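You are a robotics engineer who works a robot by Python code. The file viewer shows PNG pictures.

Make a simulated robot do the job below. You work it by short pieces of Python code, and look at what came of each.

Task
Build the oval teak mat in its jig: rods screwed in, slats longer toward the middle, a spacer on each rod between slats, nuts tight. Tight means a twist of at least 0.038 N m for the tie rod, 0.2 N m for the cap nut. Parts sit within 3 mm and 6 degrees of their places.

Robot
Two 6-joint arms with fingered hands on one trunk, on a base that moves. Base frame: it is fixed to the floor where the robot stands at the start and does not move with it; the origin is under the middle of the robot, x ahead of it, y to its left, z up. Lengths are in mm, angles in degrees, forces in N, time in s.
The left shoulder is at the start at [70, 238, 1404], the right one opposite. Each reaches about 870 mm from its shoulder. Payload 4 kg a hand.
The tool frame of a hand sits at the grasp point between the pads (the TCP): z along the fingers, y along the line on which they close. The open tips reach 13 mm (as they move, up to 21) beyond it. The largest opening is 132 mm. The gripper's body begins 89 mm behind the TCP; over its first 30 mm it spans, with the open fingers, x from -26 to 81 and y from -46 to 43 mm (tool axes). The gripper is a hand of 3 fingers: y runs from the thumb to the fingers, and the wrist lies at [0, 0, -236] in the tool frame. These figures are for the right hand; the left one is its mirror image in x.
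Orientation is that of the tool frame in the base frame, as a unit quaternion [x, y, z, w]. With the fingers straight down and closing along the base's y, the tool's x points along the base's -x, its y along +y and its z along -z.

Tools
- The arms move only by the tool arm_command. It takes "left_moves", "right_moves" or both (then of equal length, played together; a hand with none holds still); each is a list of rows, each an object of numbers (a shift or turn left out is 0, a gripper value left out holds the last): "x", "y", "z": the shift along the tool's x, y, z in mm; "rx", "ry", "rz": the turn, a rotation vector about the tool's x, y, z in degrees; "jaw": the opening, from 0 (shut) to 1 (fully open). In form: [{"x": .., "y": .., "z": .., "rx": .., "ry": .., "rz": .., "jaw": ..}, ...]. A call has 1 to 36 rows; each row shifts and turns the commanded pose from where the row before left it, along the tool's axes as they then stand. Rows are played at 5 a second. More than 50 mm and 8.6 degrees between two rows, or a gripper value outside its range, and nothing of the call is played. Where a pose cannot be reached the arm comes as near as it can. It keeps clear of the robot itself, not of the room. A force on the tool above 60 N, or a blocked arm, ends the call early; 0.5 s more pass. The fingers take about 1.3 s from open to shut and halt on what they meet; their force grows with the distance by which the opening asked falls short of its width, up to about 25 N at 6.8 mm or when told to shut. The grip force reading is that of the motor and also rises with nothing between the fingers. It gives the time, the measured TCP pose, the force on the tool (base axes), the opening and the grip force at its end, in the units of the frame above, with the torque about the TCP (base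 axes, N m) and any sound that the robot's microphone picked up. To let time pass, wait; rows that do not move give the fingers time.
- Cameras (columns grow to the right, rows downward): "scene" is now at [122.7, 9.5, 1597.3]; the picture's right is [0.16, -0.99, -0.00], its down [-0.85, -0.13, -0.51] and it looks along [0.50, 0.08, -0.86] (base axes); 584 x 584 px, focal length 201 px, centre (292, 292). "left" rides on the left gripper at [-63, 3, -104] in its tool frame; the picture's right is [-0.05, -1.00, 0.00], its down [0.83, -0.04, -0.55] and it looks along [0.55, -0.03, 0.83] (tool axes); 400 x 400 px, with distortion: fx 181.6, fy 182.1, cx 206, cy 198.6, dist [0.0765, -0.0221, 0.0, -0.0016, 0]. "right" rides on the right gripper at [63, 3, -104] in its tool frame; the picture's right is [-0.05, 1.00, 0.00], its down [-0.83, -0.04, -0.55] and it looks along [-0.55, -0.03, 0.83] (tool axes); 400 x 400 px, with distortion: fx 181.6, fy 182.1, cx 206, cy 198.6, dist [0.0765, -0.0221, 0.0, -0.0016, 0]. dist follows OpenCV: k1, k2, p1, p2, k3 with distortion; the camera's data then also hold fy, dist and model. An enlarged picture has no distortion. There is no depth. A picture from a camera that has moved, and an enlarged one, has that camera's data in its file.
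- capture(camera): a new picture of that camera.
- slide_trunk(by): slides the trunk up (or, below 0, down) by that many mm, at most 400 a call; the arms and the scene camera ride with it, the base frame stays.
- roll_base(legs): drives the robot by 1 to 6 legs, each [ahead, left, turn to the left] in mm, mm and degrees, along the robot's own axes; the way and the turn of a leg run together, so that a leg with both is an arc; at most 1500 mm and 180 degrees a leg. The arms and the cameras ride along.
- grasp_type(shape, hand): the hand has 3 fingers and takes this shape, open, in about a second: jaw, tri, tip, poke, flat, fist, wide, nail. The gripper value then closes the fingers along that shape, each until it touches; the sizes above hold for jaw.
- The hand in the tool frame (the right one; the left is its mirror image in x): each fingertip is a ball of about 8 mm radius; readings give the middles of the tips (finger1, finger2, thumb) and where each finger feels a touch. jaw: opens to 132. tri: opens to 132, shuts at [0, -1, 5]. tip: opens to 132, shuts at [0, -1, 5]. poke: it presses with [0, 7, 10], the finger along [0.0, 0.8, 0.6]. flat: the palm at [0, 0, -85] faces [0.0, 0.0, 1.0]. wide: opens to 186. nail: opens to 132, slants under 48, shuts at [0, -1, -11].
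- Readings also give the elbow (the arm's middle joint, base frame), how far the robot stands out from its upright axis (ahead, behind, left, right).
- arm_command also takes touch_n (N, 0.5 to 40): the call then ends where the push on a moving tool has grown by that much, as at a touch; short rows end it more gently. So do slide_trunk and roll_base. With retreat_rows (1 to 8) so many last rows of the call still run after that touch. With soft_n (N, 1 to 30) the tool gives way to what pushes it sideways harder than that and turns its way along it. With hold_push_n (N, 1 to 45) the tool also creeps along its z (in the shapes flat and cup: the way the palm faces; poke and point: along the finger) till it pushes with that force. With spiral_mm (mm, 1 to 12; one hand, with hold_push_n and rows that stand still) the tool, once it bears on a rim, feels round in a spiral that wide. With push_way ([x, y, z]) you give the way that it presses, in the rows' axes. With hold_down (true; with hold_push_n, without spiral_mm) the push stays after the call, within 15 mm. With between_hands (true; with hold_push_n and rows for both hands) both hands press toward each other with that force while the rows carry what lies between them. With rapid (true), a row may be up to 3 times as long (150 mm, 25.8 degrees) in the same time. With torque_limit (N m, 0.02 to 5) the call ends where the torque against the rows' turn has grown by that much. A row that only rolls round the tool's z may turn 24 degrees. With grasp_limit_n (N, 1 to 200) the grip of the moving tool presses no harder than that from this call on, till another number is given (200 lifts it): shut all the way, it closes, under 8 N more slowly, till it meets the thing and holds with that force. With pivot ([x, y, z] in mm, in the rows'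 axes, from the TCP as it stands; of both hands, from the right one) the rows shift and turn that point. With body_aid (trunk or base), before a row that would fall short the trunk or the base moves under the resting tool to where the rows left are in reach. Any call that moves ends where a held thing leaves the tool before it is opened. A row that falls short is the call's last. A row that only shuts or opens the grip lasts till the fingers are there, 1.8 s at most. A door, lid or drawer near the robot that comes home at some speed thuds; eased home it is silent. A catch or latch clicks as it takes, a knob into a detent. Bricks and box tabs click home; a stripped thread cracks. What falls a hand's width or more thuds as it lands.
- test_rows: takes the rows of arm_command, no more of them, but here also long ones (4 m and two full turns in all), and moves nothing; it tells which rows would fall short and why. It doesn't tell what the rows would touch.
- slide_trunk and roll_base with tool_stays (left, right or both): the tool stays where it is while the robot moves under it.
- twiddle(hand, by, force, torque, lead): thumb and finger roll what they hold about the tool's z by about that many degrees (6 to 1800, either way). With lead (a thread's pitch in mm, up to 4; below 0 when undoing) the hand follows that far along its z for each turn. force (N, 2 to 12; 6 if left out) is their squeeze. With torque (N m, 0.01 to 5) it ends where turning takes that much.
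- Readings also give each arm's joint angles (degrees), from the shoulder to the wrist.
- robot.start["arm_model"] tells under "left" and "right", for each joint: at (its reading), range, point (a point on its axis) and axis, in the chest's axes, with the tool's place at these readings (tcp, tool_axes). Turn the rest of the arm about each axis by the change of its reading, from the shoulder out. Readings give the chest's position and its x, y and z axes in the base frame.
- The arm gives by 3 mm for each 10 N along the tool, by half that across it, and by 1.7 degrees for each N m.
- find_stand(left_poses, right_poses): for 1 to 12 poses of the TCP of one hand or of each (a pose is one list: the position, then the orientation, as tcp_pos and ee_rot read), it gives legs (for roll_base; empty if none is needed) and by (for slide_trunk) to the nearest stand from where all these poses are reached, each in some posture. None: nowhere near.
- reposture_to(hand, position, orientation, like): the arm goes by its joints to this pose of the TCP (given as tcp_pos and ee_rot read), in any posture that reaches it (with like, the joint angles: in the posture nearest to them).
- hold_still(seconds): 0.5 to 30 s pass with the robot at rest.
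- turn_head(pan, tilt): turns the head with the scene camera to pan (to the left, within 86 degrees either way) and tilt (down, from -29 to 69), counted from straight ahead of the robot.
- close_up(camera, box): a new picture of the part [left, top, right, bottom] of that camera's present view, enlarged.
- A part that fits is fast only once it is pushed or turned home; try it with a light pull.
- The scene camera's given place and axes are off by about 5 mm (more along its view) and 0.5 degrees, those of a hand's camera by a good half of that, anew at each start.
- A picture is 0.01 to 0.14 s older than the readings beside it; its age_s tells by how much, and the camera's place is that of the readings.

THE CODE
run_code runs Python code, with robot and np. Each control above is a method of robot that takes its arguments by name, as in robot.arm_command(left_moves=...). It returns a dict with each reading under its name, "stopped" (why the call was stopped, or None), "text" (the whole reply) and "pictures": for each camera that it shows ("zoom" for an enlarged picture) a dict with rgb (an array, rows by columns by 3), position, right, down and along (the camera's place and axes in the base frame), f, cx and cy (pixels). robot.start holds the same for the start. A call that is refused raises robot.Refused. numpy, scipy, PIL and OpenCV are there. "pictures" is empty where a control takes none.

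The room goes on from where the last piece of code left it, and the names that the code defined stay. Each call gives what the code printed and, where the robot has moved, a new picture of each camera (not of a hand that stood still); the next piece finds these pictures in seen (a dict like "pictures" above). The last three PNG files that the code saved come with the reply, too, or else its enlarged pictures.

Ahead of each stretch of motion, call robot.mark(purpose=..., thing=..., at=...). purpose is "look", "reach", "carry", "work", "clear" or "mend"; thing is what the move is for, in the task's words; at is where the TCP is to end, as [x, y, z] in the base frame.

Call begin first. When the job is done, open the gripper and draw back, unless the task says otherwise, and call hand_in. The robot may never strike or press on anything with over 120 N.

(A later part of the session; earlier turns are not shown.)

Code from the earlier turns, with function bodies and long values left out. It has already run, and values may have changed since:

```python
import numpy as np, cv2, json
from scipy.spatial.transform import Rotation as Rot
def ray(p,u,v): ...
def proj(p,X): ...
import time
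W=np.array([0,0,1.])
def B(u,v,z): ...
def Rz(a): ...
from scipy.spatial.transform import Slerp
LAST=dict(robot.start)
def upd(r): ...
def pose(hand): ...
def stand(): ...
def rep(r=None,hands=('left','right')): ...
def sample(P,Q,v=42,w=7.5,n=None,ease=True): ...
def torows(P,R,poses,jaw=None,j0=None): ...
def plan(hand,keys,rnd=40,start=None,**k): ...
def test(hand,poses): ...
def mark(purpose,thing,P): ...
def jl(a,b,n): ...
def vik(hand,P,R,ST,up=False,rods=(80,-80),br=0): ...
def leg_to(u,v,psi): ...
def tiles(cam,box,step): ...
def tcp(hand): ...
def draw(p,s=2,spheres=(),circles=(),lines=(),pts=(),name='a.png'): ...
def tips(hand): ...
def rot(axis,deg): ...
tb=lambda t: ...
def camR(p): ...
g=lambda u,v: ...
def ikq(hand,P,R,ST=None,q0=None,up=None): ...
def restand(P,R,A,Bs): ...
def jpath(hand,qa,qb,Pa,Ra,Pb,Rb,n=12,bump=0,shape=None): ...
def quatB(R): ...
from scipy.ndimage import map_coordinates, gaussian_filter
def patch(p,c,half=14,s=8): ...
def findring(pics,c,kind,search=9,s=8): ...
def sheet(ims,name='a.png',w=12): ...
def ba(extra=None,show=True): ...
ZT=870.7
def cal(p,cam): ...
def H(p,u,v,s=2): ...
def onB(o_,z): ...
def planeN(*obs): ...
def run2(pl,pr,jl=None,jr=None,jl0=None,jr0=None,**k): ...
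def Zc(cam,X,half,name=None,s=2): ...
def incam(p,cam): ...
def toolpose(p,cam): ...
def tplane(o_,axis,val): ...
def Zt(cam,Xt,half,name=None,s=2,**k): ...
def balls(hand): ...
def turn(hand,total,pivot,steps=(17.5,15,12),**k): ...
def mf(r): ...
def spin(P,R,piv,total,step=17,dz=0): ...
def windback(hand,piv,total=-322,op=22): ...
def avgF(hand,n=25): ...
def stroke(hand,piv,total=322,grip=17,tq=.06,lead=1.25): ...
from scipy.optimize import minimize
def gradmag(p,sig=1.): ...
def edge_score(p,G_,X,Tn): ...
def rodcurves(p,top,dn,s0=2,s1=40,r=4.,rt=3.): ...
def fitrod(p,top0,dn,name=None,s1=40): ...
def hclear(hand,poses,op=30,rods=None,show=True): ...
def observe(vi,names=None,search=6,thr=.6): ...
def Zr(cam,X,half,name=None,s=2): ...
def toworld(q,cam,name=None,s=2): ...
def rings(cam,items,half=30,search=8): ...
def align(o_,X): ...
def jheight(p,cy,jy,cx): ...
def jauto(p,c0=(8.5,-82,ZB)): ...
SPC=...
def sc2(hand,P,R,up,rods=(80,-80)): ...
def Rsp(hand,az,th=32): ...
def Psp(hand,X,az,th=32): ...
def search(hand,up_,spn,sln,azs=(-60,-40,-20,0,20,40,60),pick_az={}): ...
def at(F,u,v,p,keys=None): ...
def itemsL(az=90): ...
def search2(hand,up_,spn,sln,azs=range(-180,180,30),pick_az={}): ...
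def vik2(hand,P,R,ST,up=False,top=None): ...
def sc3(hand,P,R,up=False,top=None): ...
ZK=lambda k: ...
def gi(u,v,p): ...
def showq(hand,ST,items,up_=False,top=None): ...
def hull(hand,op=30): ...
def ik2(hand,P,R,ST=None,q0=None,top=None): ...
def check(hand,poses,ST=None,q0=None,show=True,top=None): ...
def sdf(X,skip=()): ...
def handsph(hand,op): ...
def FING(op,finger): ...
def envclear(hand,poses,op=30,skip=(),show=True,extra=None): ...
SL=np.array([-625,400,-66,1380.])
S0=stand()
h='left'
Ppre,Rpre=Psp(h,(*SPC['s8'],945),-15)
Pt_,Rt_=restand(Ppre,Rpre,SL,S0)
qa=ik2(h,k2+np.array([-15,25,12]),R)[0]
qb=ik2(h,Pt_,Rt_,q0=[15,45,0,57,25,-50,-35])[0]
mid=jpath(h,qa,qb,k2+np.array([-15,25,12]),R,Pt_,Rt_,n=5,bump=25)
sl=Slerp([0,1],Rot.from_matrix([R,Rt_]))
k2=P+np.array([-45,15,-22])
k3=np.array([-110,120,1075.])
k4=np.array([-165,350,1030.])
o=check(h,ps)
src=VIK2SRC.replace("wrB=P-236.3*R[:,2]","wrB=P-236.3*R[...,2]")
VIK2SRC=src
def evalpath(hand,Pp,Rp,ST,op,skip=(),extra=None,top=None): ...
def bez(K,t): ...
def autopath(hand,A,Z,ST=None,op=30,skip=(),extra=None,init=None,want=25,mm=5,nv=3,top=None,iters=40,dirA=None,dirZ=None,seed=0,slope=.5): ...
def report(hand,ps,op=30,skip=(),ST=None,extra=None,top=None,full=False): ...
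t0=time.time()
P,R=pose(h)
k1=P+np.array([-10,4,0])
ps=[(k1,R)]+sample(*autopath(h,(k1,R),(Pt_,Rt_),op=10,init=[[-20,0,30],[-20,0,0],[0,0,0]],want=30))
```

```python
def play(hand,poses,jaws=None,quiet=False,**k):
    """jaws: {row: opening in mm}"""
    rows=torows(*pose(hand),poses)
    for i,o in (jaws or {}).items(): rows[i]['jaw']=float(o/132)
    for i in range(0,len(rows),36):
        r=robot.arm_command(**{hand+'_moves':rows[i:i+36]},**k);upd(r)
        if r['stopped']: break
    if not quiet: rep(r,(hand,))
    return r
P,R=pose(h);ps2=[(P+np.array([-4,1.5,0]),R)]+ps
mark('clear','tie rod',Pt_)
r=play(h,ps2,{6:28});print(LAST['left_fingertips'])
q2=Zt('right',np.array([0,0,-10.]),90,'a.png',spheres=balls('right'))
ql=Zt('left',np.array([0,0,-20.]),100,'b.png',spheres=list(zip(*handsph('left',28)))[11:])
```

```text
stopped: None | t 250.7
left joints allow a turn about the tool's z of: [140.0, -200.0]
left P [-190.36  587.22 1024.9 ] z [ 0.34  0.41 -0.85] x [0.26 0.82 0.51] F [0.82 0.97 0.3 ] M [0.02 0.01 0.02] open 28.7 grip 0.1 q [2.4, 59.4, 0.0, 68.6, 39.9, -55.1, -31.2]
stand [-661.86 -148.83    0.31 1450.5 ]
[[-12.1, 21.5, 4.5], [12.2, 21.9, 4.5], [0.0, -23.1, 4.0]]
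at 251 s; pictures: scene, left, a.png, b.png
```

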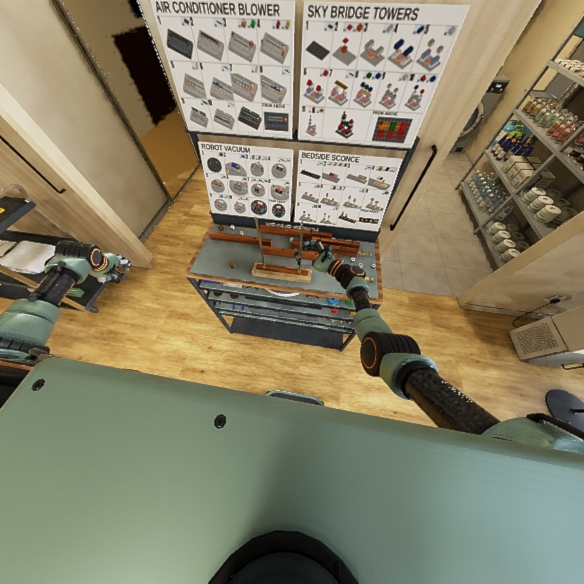

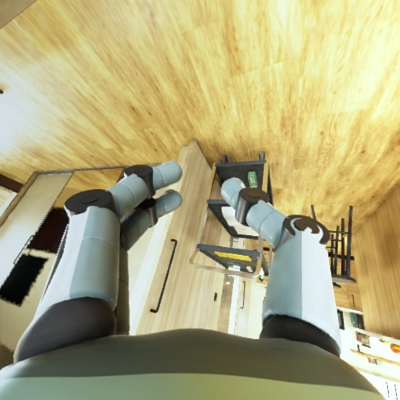

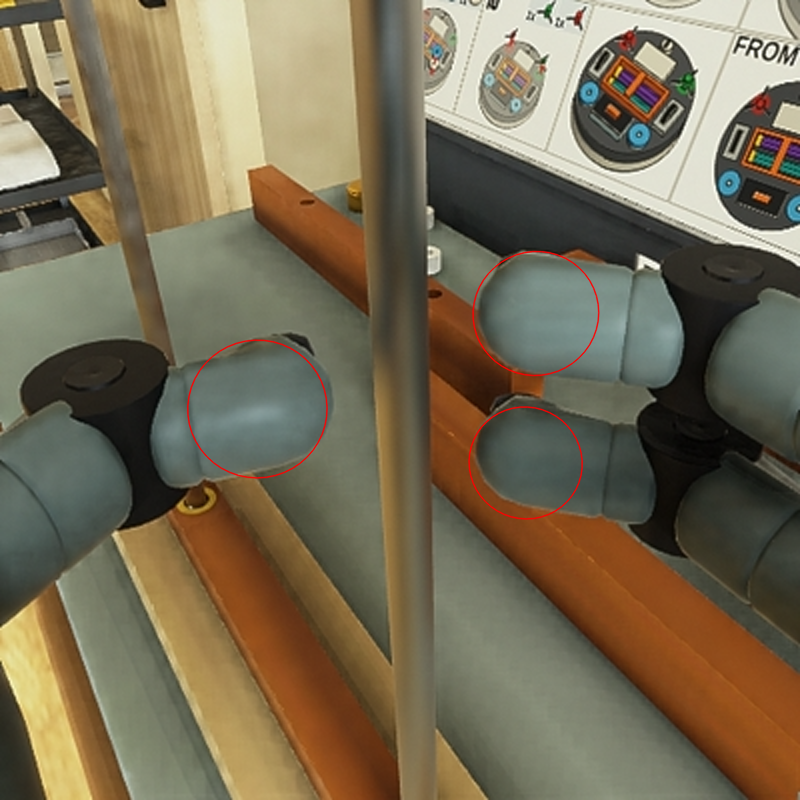

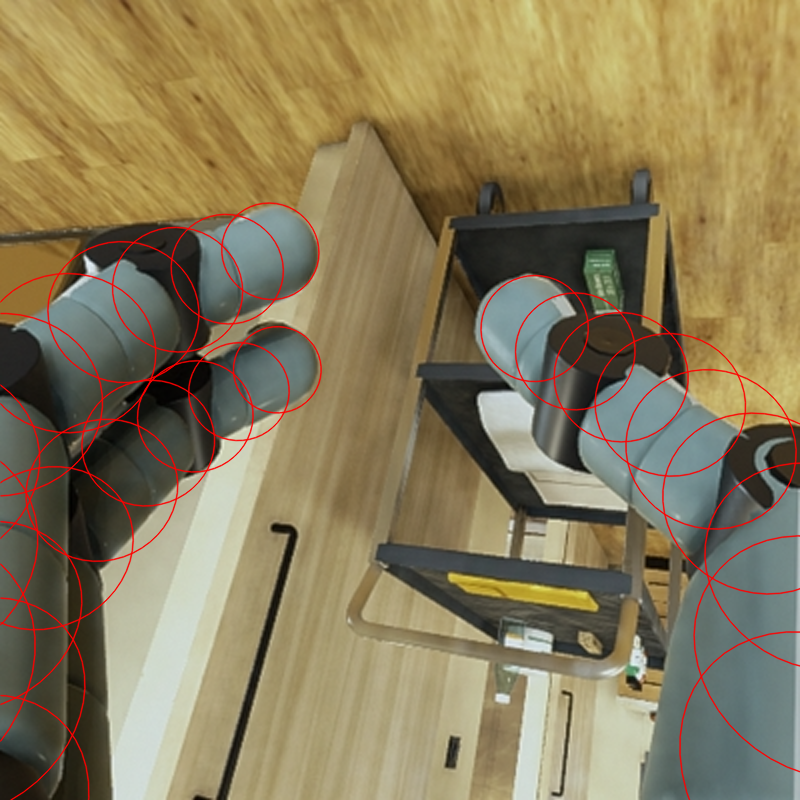

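```python
pl_=incam(robot.capture(camera='left')['pictures']['left'],'left')
print('finger distal',tplane(H(ql,148,243),0,-12-9),tplane(H(ql,168,292),0,-12),'far',tplane(H(ql,180,415),0,12))
print('thumb distal',tplane(H(ql,608,345),0,-10.5),tplane(H(ql,585,405),0,0))
print('knuckles',tplane(H(pl_,90,199,1),0,-22),tplane(H(pl_,305,228,1),0,-11.5))
pw=toworld(pl_,'left')
for x,y in ((312,206),(351,207),(341,219),(265,152),(222,157)): print('floor',onB(H(pw,x,y,1),0).round())
def fitline(p,X0,d0,s0,s1,r=4.,name=None):
    """rod's axis near point X0 with direction d0 (camera's frame); fits the point across the rod and the direction"""
    d0=np.array(d0,float);d0/=np.linalg.norm(d0);a=np.cross(d0,[.3,.5,.8]);a/=np.linalg.norm(a);b=np.cross(d0,a);x=np.zeros(4)
    def cur(x):
        d=d0+(x[2]*a+x[3]*b)/100;d/=np.linalg.norm(d);X,T_=rodcurves(p,np.array(X0,float)+x[0]*a+x[1]*b,d,s0,s1,r);return X[:60],T_[:60],d
    for sig in (4,1.5):
        G_=gradmag(p,sig);x=minimize(lambda x:-edge_score(p,G_,*cur(x)[:2])+.3*(x[2]**2+x[3]**2),x,method='Nelder-Mead',options=dict(initial_simplex=x+np.vstack([np.zeros(4),np.eye(4)]),xatol=.02,fatol=.01)).x
    if name: draw(p,2,pts=list(cur(x)[0]),name=name)
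    return np.array(X0,float)+x[0]*a+x[1]*b,cur(x)[2]
for z0 in (-3,-10): print(fitline(q2,(0,0,z0),(1,0,0),-60,35,name='a.png'))
P,R=pose('right');print(P,R.T@W)
```

```text
finger distal [-21.    36.25 -12.94] [-12.    35.26 -10.6 ] far [12.   36.56 -9.76]
thumb distal [-10.5  -30.   -17.48] [  0.  -28.4 -18.2]
knuckles [-22.    46.28 -45.24] [-11.5  -46.97 -45.78]
floor [-532. 2672.    0.]
floor [-880. 2669.    0.]
floor [-864. 3003.    0.]
floor [ -93. 1698.    0.]
floor [ 282. 1715.    0.]
(array([ 0.  ,  0.46, -2.72]), array([1.  , 0.  , 0.01]))
(array([ 0.  ,  0.47, -2.72]), array([1.  , 0.  , 0.01]))
[  10.2   -78.53 1063.3 ] [ 1.    0.   -0.02]
at 251 s; pictures: a.png
```

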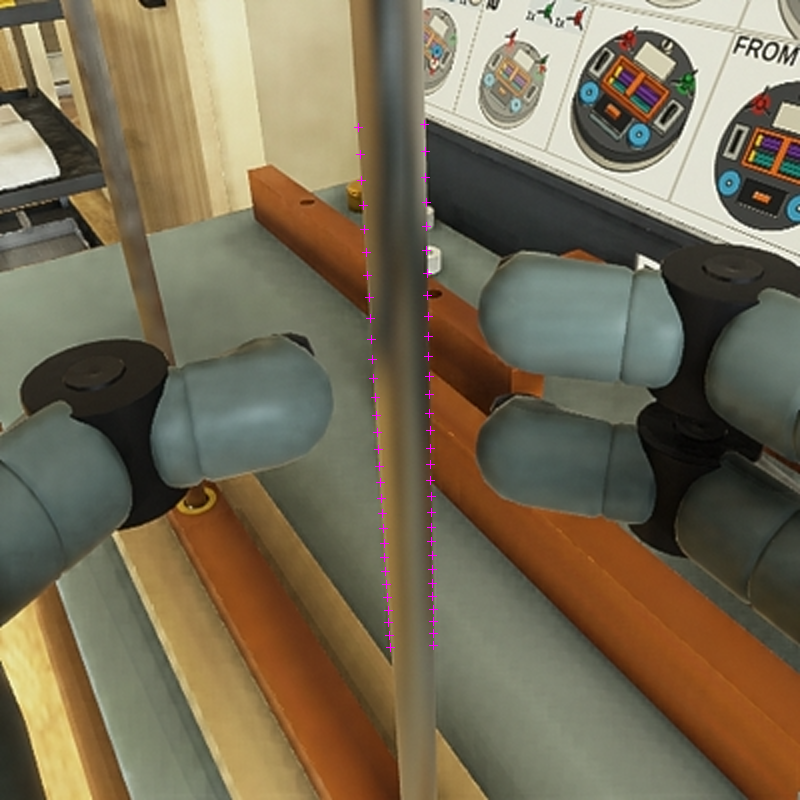

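```python
def FING(op,finger):
    y=op/2+7.7
    return [((y,5),8),((y+14.5,-11),9.5),((max(47,y+24),-45),10.5),((36,-85),11)] if finger else [((-y-1.2,4),9.4),((-y-8,-18),10.5),((-max(47,y+23),-46),11.5),((-34,-85),12)]
h='right';P,R=pose(h);rodp=P+R@np.array([0,.47,-2.72]);print(rodp)
S0=stand()
for dv in (0,100,160,220):
    St=S0+np.array([8,dv,0,0]);print(dv,[(a,)+tuple(np.round(ik2(h,rodp+Rz(a)@R@np.array([0,0,11.]),Rz(a)@R,St)[1:])) for a in (0,-10,-20,-30,-40)])
```

```text
[   9.23  -81.11 1063.37]
0 [(0, np.float64(5.0), np.float64(86.0)), (-10, np.float64(-4.0), np.float64(42.0)), (-20, np.float64(-12.0), np.float64(11.0)), (-30, np.float64(-18.0), np.float64(-9.0)), (-40, np.float64(-24.0), np.float64(-19.0))]
100 [(0, np.float64(13.0), np.float64(101.0)), (-10, np.float64(10.0), np.float64(60.0)), (-20, np.float64(5.0), np.float64(25.0)), (-30, np.float64(-2.0), np.float64(-8.0)), (-40, np.float64(-9.0), np.float64(-36.0))]
160 [(0, np.float64(12.0), np.float64(124.0)), (-10, np.float64(20.0), np.float64(88.0)), (-20, np.float64(15.0), np.float64(56.0)), (-30, np.float64(9.0), np.float64(26.0)), (-40, np.float64(2.0), np.float64(-5.0))]
220 [(0, np.float64(9.0), np.float64(146.0)), (-10, np.float64(19.0), np.float64(120.0)), (-20, np.float64(25.0), np.float64(93.0)), (-30, np.float64(21.0), np.float64(66.0)), (-40, np.float64(14.0), np.float64(38.0))]
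at 251 s; pictures: none, as the robot has not moved
```

```python
mark('reach','tie rod',pose('right')[0])
S0=stand();r=robot.roll_base(legs=[leg_to(S0[0]+10,S0[1]+195,S0[2])],tool_stays='right');rep(r)
q2=Zt('right',np.array([0,0,-10.]),90,'a.png',spheres=balls('right'))
X,d=fitline(q2,(0,0,-3),(1,0,0),-60,35,name='a.png');print(X,d)
```

```text
stopped: None | t 255.2
left P [-179.71  782.3  1025.2 ] z [ 0.34  0.41 -0.85] x [0.26 0.82 0.51] F [0.15 0.37 0.5 ] M [-0.01  0.    0.01] open 28.7 grip 0.1 q [2.4, 59.4, 0.0, 68.6, 40.0, -55.0, -31.3]
right P [  10.46  -78.42 1063.6 ] z [ 0.51  0.86 -0.02] x [0.01 0.02 1.  ] F [ 0.07 -0.35 -0.3 ] M [-0.02 -0.02 -0.02] open 19.3 grip 0.0 q [28.3, 9.5, 0.0, 45.4, 104.2, -67.0, -16.9]
stand [-655.46   42.33    0.21 1449.9 ]
[ 0.    0.26 -2.73] [1.   0.   0.01]
at 255 s; pictures: scene, left, a.png
```

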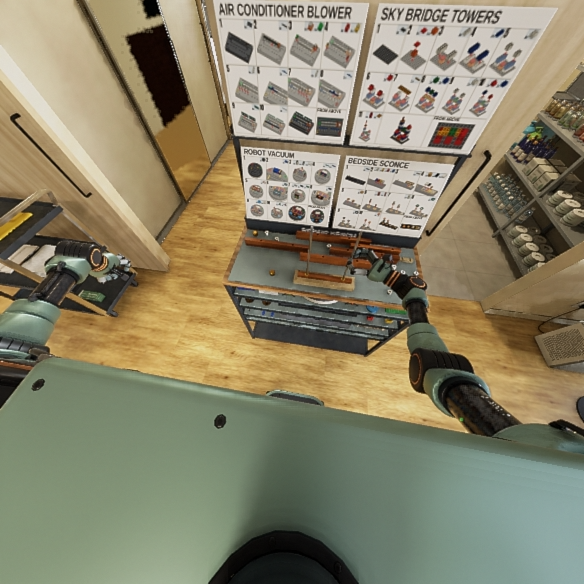

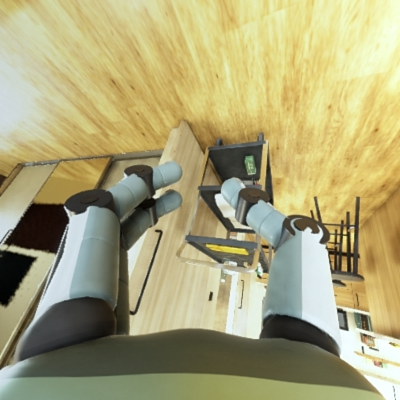

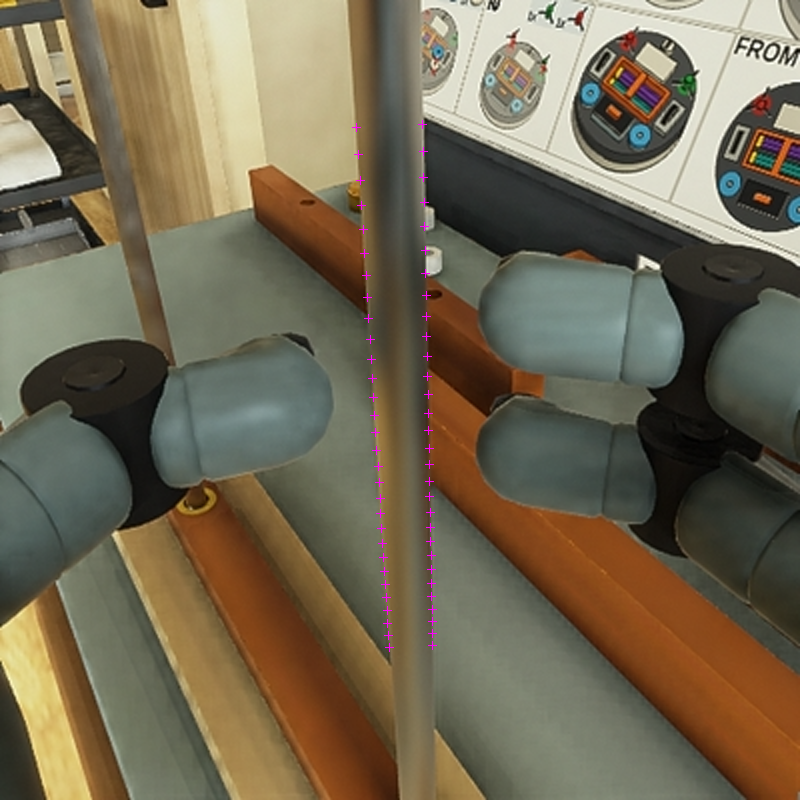

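```python
h='right';P,R=pose(h);mark('reach','tie rod',P+R@np.array([0,0,8.3]))
r=robot.arm_command(right_moves=[{'z':5.},{'z':3.3,'y':.3},{'jaw':0}],grasp_limit_n=200);rep(r,(h,));print(r.get('right_touch'),LAST['right_fingertips'])
q2=Zt('right',np.array([0,0,-10.]),60,'a.png',spheres=balls('right'))
print(fitline(q2,(0,0,-11),(1,0,0),-40,25))
```

```text
stopped: None | t 257.5
right joints allow a turn about the tool's z of: [190.0, -150.0]
right P [  14.53  -69.27 1065.5 ] z [ 0.5   0.86 -0.02] x [0.01 0.02 1.  ] F [0.37 3.08 0.4 ] M [-0.01 -0.01 -0.04] open 0.0 grip 25.1 q [29.4, 8.5, 0.0, 43.9, 103.7, -66.6, -17.5]
stand [-655.46   42.33    0.21 1449.  ]
None [[11.8, 1.9, -15.0], [-12.8, 2.6, -14.1], [0.4, -4.0, -17.2]]
(array([  0.  ,   2.35, -10.49]), array([ 1.  , -0.01, -0.01]))
at 257 s; pictures: scene, right, a.png
```

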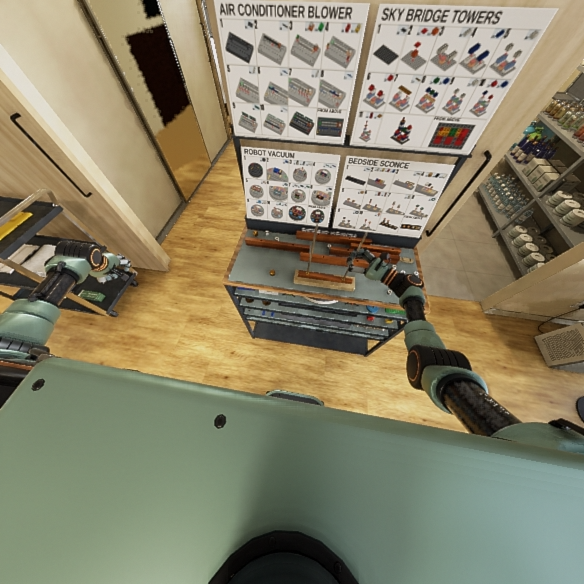

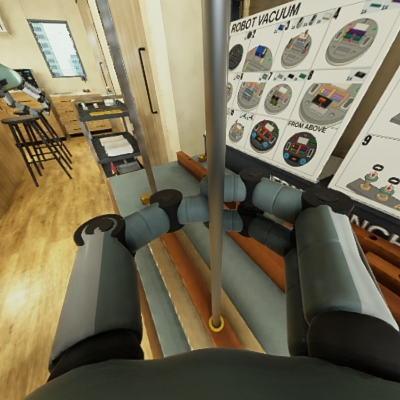

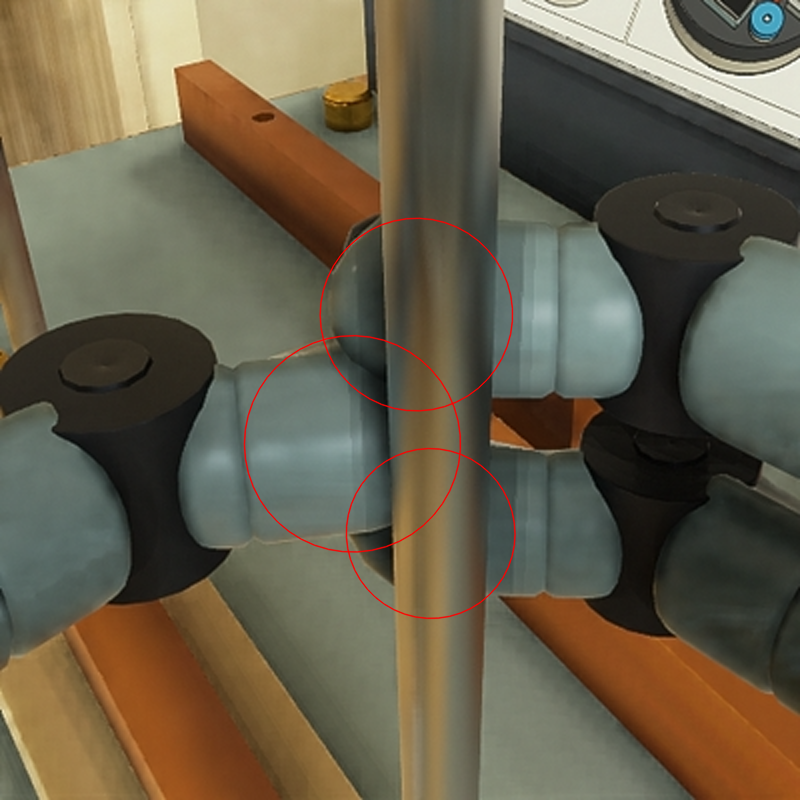

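```python
q2=Zt('right',np.array([0,0,-25.]),90)
X,d=fitline(q2,(0,2,-27),(1,0,0),-60,35,name='a.png');print(X,d)
zz=Zc('scene',(8,0,1000),45,'b.png',1)
zz=Zc('scene',(8,0,910),36,'c.png',1)
```

```text
[  0.     0.76 -27.65] [ 1.  0. -0.]
at 257 s; pictures: a.png, b.png, c.png
```

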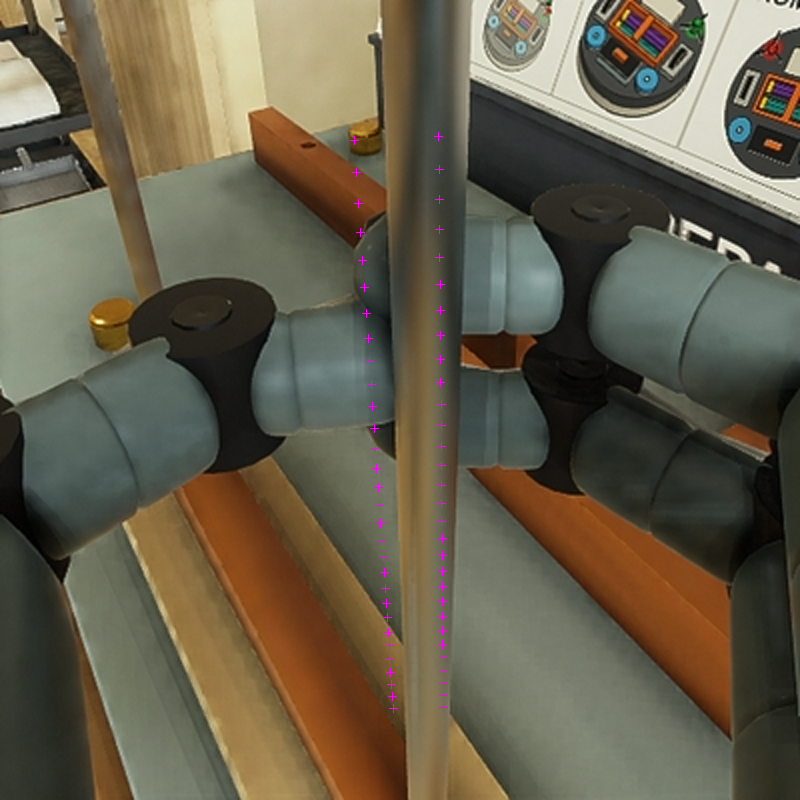

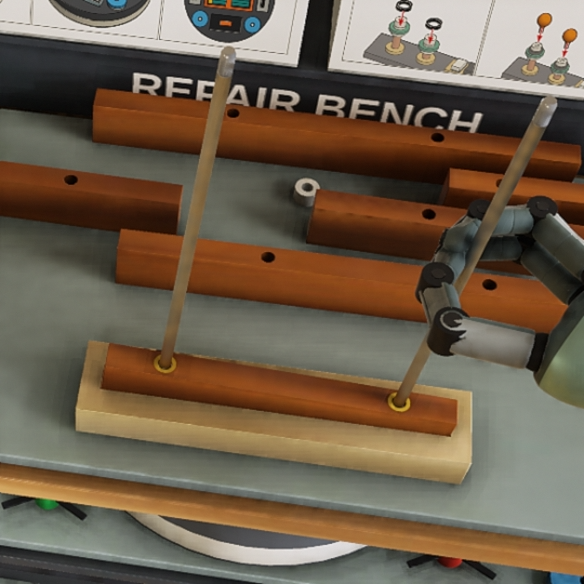

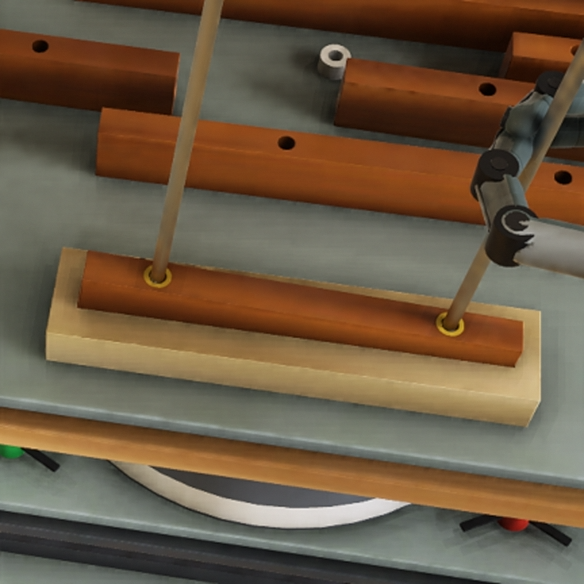

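```python
h='right';P,R=pose(h);d=np.array([5.2,13.5,0]);mark('mend','tie rod',P+d)
r=play(h,[(P+d*t,R) for t in (.25,.5,.7,.87,1,1)])
r=robot.grasp_type(shape='jaw',hand='right');rep(r,(h,));print(LAST['right_fingertips'])
zz=Zc('scene',(8,0,910),36,'c.png',1)
q2=Zt('right',np.array([0,0,-25.]),90)
P,R=pose(h);X0=R.T@(np.array([9.2,-81.1,P[2]])-P);print(X0)
X,d=fitline(q2,X0,(1,0,0),-60,35,name='a.png');print(X,d)
print(jauto(Zr('right',(7,-83,920),20,'b.png',1)))
```

```text
stopped: stopped in row 6 (right hand): the held thing left the tool; the commanded pose is now the measured one | t 259.1
right joints allow a turn about the tool's z of: [190.0, -150.0] stopped in row 6 (right hand): the held thing left the tool; the commanded pose is now the measured one
right P [  17.85  -60.37 1064.6 ] z [ 0.51  0.86 -0.02] x [0.01 0.02 1.  ] F [-0.15 -0.91 -0.8 ] M [-0.   -0.01  0.  ] open 0.0 grip 25.2 q [30.4, 7.4, 0.0, 42.5, 103.1, -66.0, -18.2]
stand [-655.4    42.2     0.21 1448.9 ]
stopped: None | t 260.4
right P [  17.8   -60.24 1064.5 ] z [ 0.5   0.86 -0.02] x [0.01 0.02 1.  ] F [ 0.35 -0.46  0.6 ] M [ 0.    0.01 -0.03] open 127.3 grip 0.1 q [30.4, 7.4, 0.0, 42.4, 103.1, -66.0, -18.2]
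stand [-655.4    42.2     0.21 1448.9 ]
[[12.0, 70.2, 7.2], [-11.3, 69.1, 7.3], [0.1, -69.5, 6.0]]
[ -0.52   3.03 -22.35]
[ -0.52   2.49 -23.12] [ 1.   -0.   -0.01]
(0.75, array([  7.74, -83.59]))
at 260 s; pictures: scene, right, c.png, a.png, b.png
```

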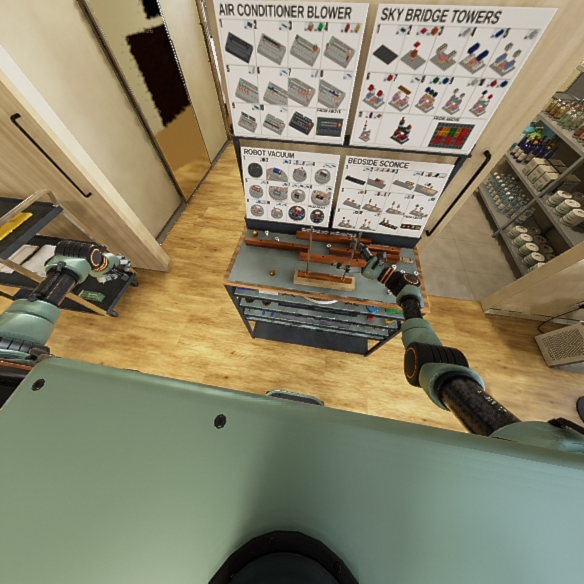

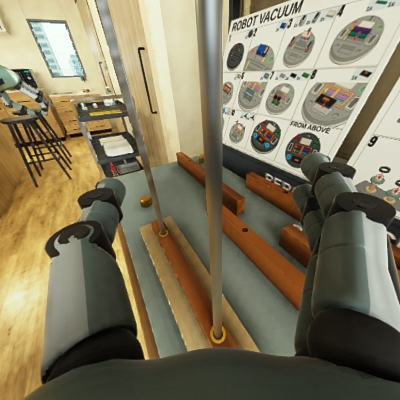

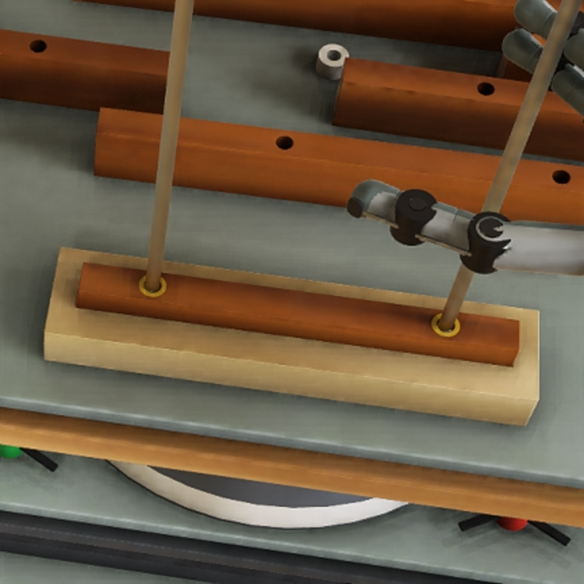

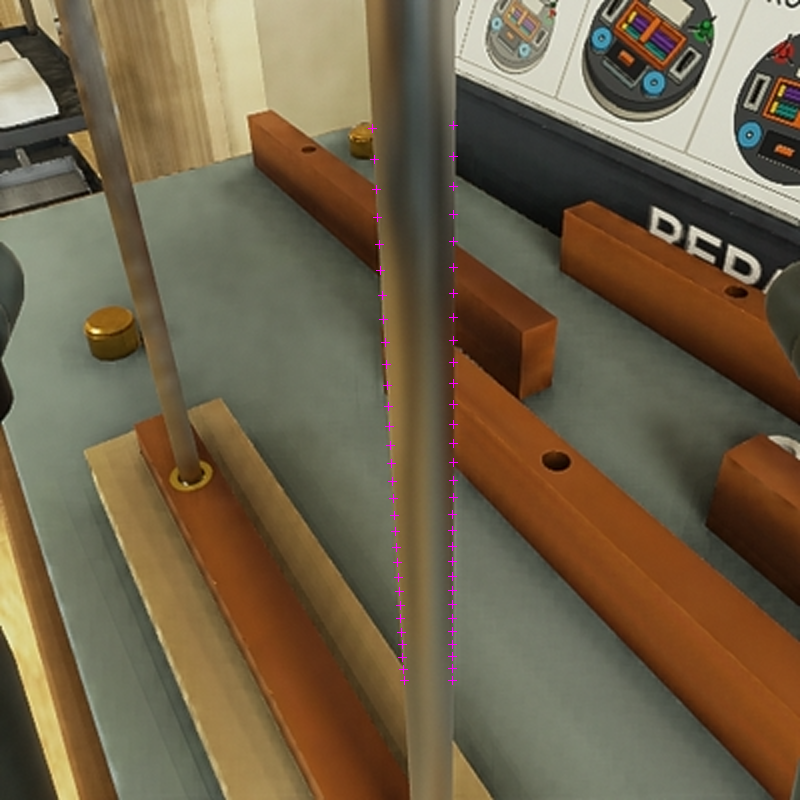

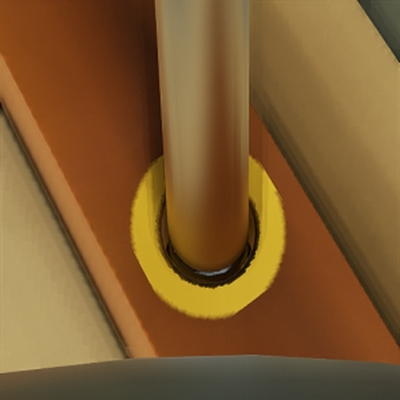

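```python
h='right';P,R=pose(h);d=R@np.array([0,2.3,-27.4]);mark('reach','tie rod',P+d)
r=play(h,[(P+d*t,R) for t in (.2,.5,.8,.95,1,1,1)],{0:18},grasp_limit_n=20);print(LAST['right_fingertips'])
q2=Zt('right',np.array([0,0,4.]),80,'b.png',spheres=balls('right'))
X,d=fitline(q2,(0,0,4),(1,0,0),-60,35,name='a.png');print(X,d)
```

```text
stopped: None | t 263.1
right joints allow a turn about the tool's z of: [190.0, -150.0]
right P [   7.45  -85.18 1065.5 ] z [ 0.5   0.86 -0.02] x [0.01 0.02 1.  ] F [-0.61 -0.19  1.  ] M [-0.01  0.01  0.  ] open 17.8 grip 0.2 q [28.1, 10.1, 0.0, 45.7, 104.7, -67.4, -16.8]
stand [-655.4    42.2     0.21 1448.9 ]
[[12.0, 16.0, 5.2], [-11.4, 16.0, 4.7], [-0.2, -18.1, 3.6]]
[ 0.   -1.05  3.88] [1.   0.   0.01]
at 263 s; pictures: scene, right, b.png, a.png
```

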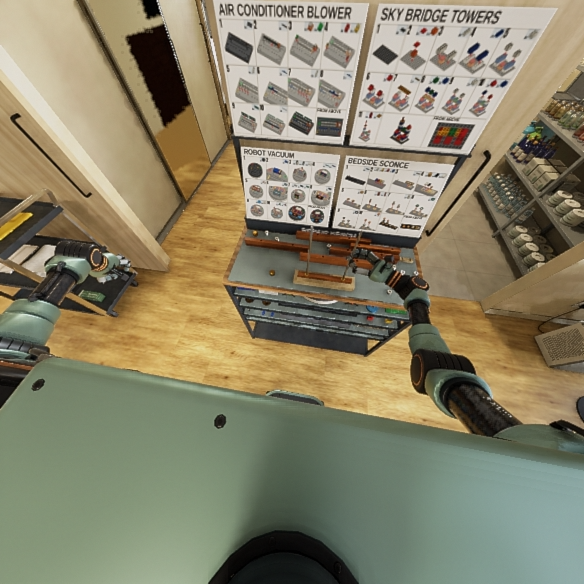

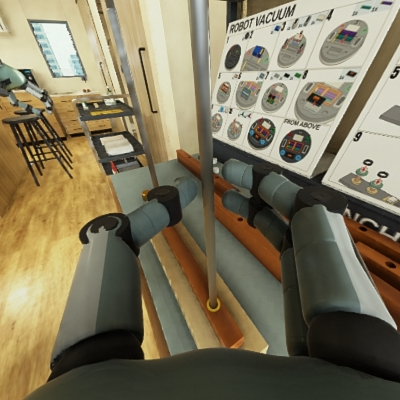

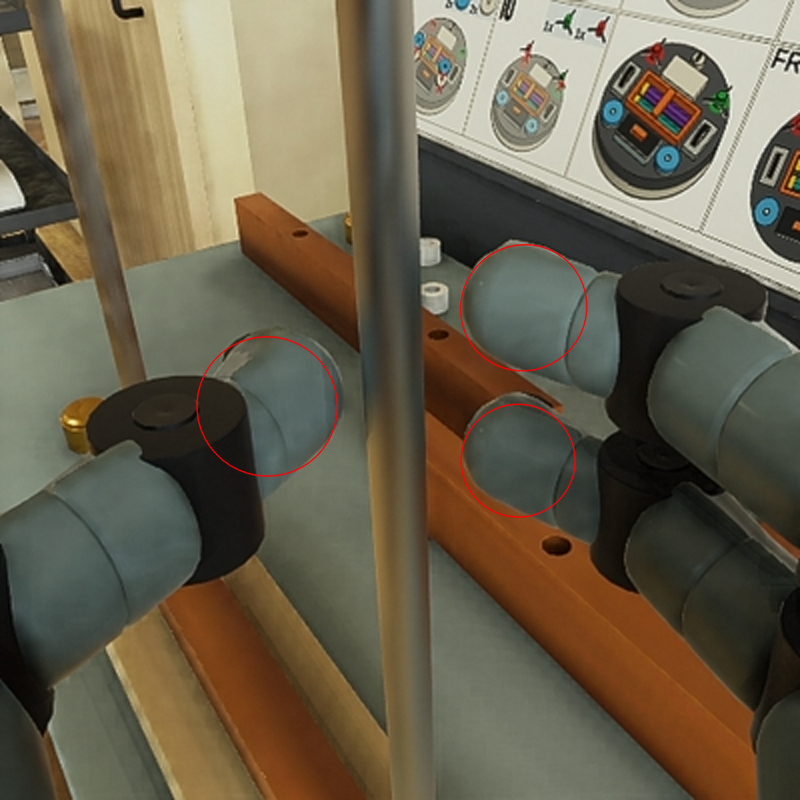

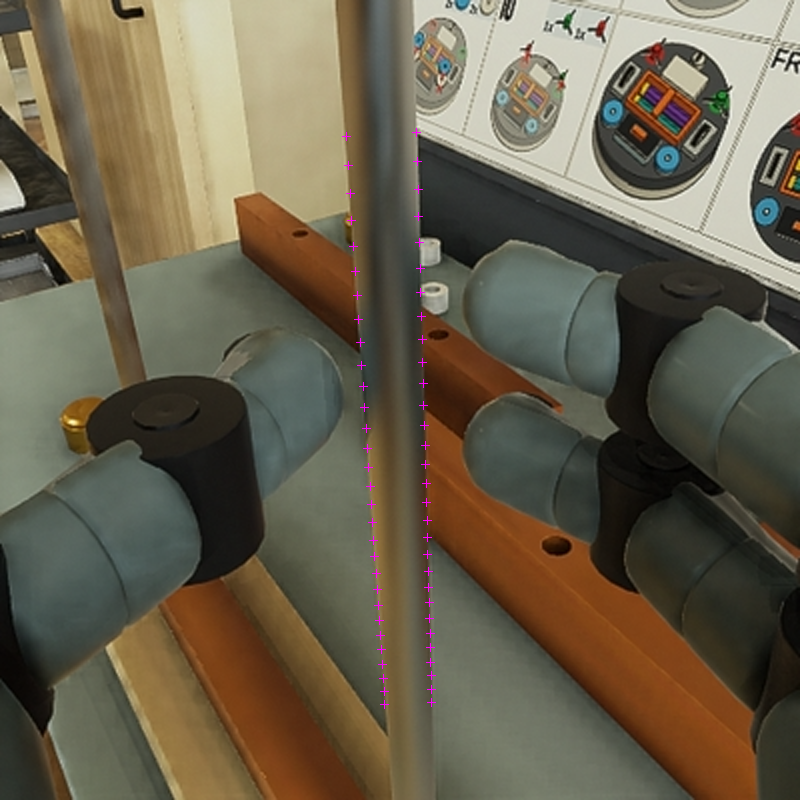

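```python
mark('work','tie rod',pose(h)[0])
r=robot.arm_command(right_moves=[{'y':-1.0,'z':-.5},{'jaw':0}],grasp_limit_n=18);rep(r,(h,));print(r.get('right_touch'),LAST['right_fingertips'])
q2=Zt('right',np.array([0,0,4.]),80,'b.png',spheres=balls('right'))
```

```text
stopped: None | t 264.8
right joints allow a turn about the tool's z of: [190.0, -150.0]
right P [   7.    -84.14 1064.9 ] z [ 0.5   0.86 -0.02] x [0.01 0.02 1.  ] F [0.61 3.42 0.7 ] M [-0.   -0.06  0.  ] open 0.9 grip 18.4 q [27.9, 10.1, 0.0, 45.9, 104.7, -67.4, -16.7]
stand [-655.46   42.33    0.21 1450.3 ]
None [[12.3, 2.2, 3.7], [-11.3, 3.4, 3.0], [0.5, -4.0, 0.6]]
at 265 s; pictures: scene, right, b.png
```

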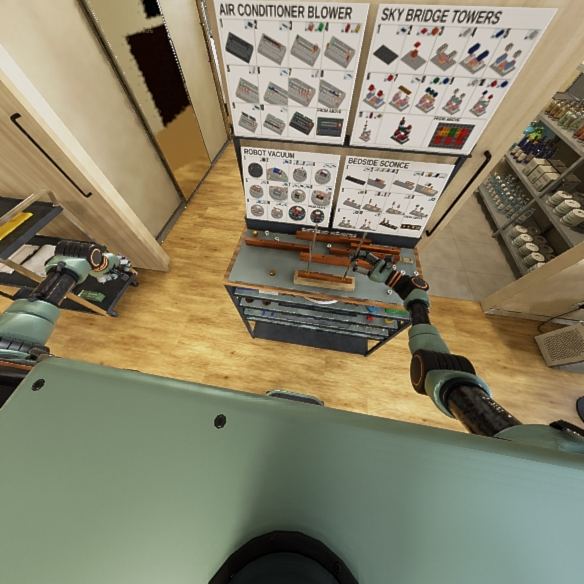

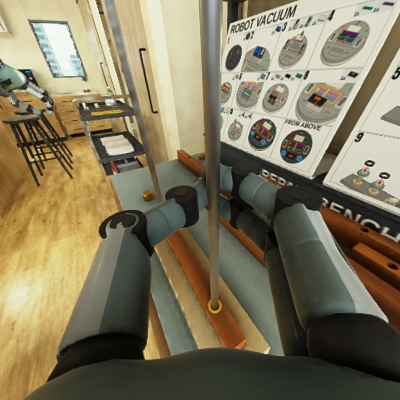

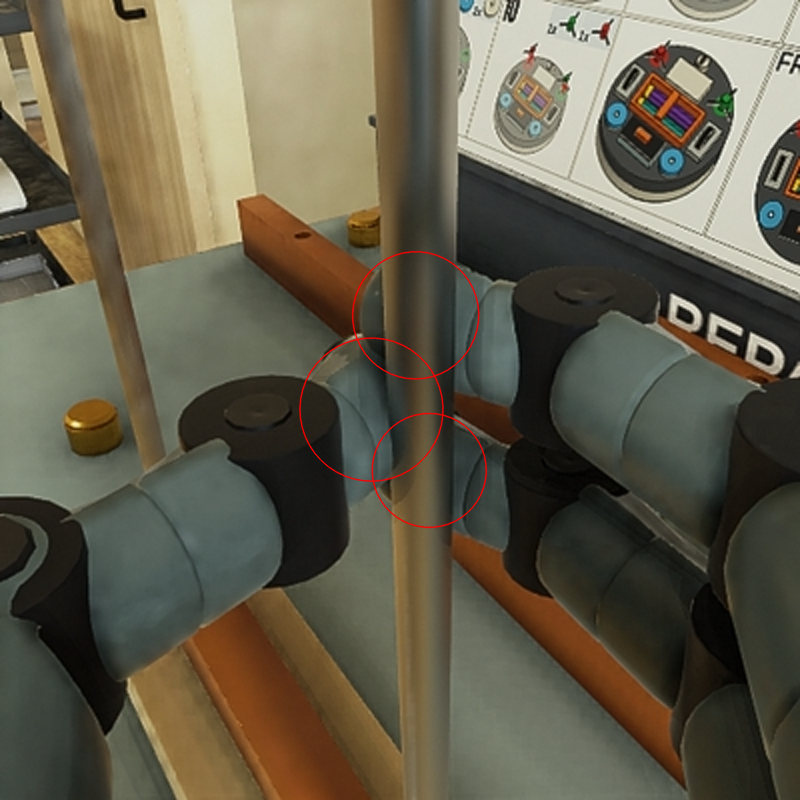

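```python
for r_ in (4,3.75,3.5):
    X,d=fitline(q2,(0,3,-8),(1,0,0),-60,35,r=r_,name='a.png');print(r_,X,d)
zz=Zc('scene',(8,-83,1065),14,'b.png',1)
P,R=pose(h);draw(zz,2,spheres=[(B(*(P+R@c)),rr) for c,rr in balls('right')],name='b.png');
```

```text
4 [ 0.    2.24 -9.21] [ 1.    0.02 -0.01]
3.75 [  0.     2.25 -10.14] [ 1.    0.02 -0.  ]
3.5 [ 0.    1.34 17.08] [ 1.    0.01 -0.  ]
at 265 s; pictures: a.png, b.png
```

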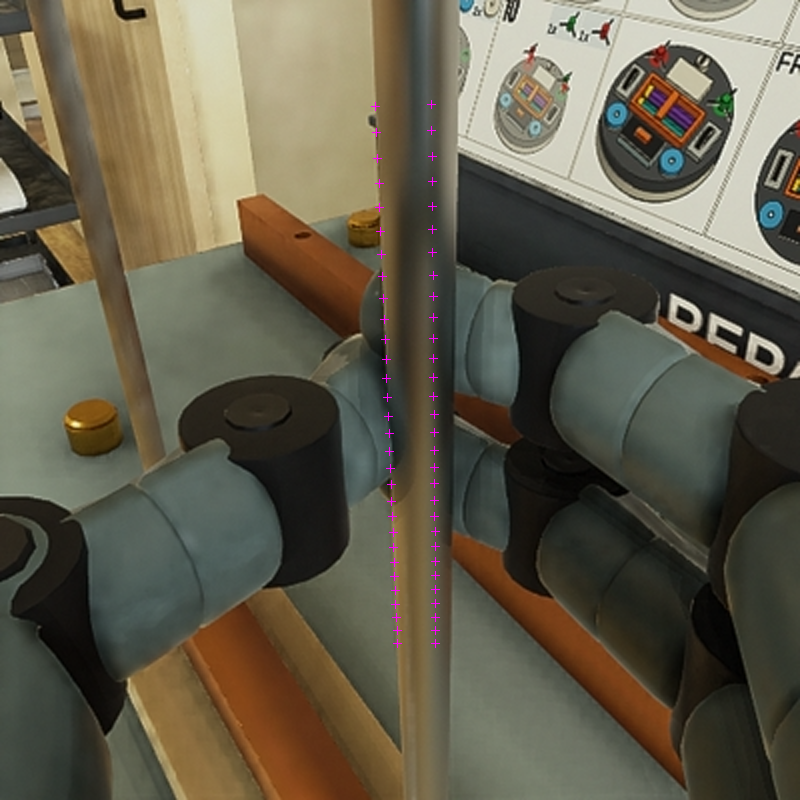

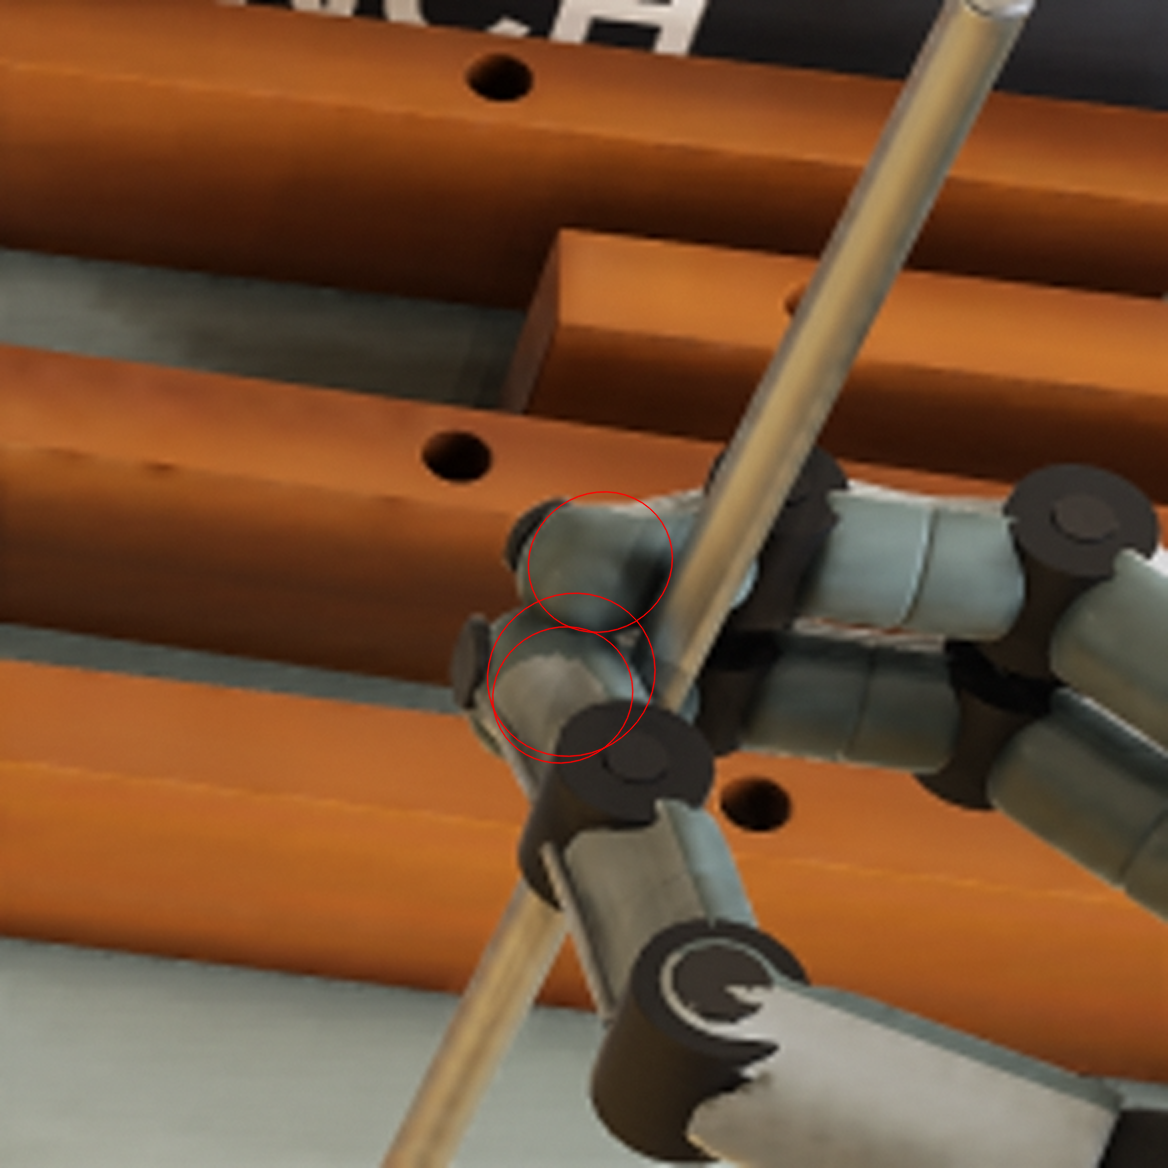

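```python
def edges2(p,X0,d0,s0,s1,r=4.,n=24,win=14):
    """axis of a rod from its two silhouette edges, each fitted as a straight line in the picture"""
    d0=np.array(d0,float);X,T_=rodcurves(p,np.array(X0,float),d0,s0,s1,r);im=gaussian_filter(p['rgb'].astype(float),(.8,.8,0));Ns=[];pts=[]
    for e in (X[:30],X[30:60]):
        q=proj(p,e);a,b=q[0],q[-1];t=(b-a)/np.linalg.norm(b-a);nn=np.array([-t[1],t[0]]);ss=np.linspace(0,1,120)[:,None];base=a+(b-a)*ss
        os_=np.arange(-win,win+.01,.25);Q=base[:,None]+os_[None,:,None]*nn;ok=((Q>1)&(Q<p['rgb'].shape[0]-2)).all((1,2))
        Vv=np.stack([map_coordinates(im[...,c],[Q[...,1],Q[...,0]],order=1) for c in range(3)],-1);g=np.sqrt(np.linalg.norm(np.gradient(Vv,axis=1),axis=2))*ok[:,None]
        best_=(-1,0,0)
        for i in range(len(os_)):
            for j in range(max(0,i-20),min(len(os_),i+21)):
                v=g[np.arange(120),np.round(i+(j-i)*ss[:,0]).astype(int)].sum()
                if v>best_[0]: best_=(v,i,j)
        A,Bp=a+os_[best_[1]]*nn,b+os_[best_[2]]*nn;pts+=[A,Bp]
        N=np.cross(ray(p,*A)[1],ray(p,*Bp)[1]);N/=np.linalg.norm(N);Ns.append(N*np.sign(N@(np.array(X0,float)-e[15]-d0*((np.array(X0,float)-e[15])@d0))))
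    o=np.array(p['position'],float);dd=np.cross(*Ns);dd/=np.linalg.norm(dd);dd*=np.sign(dd@d0)
    mid=np.array(X0,float)+d0*(s0+s1)/2
    X=np.linalg.solve(np.array([Ns[0],Ns[1],dd]),[Ns[0]@o+r,Ns[1]@o+r,dd@mid])
    return X,dd,pts
print(edges2(q2,(0,2.2,-9.2),(1,0,0),-60,35,win=6)[:2])
mark('mend','tie rod',pose(h)[0])
r=robot.arm_command(right_moves=[{'jaw':o/132} for o in (4.2,7.5,11,17)]);rep(r,(h,));print(LAST['right_fingertips'])
for k in range(3):
    q2=Zt('right',np.array([0,0,4.]),60);print(edges2(q2,(0,0,3),(1,0,0),-40,30,win=8)[:2])
draw(q2,2,spheres=balls('right'),name='a.png');
zz=Zc('scene',(8,-83,1065),14,'b.png',1)
```

```text
(array([-12.43,   2.13,  -7.06]), array([ 1.  ,  0.01, -0.03]))
stopped: None | t 266.4
right joints allow a turn about the tool's z of: [190.0, -150.0]
right P [   7.26  -84.57 1065.6 ] z [ 0.5   0.86 -0.02] x [0.01 0.02 1.  ] F [ 0.13  0.59 -0.7 ] M [0.05 0.04 0.02] open 16.5 grip 0.0 q [27.8, 10.2, 0.0, 45.9, 104.7, -67.4, -16.7]
stand [-655.4    42.2     0.21 1448.6 ]
[[12.3, 15.6, 4.7], [-11.8, 16.2, 5.7], [-0.4, -16.8, 4.4]]
(array([-5.01, -0.12,  2.43]), array([ 1.  , -0.  , -0.02]))
(array([-5.01, -0.12,  2.43]), array([ 1.  , -0.  , -0.02]))
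(array([-5.01, -0.12,  2.43]), array([ 1.  , -0.  , -0.02]))
at 266 s; pictures: scene, right, a.png, b.png
```

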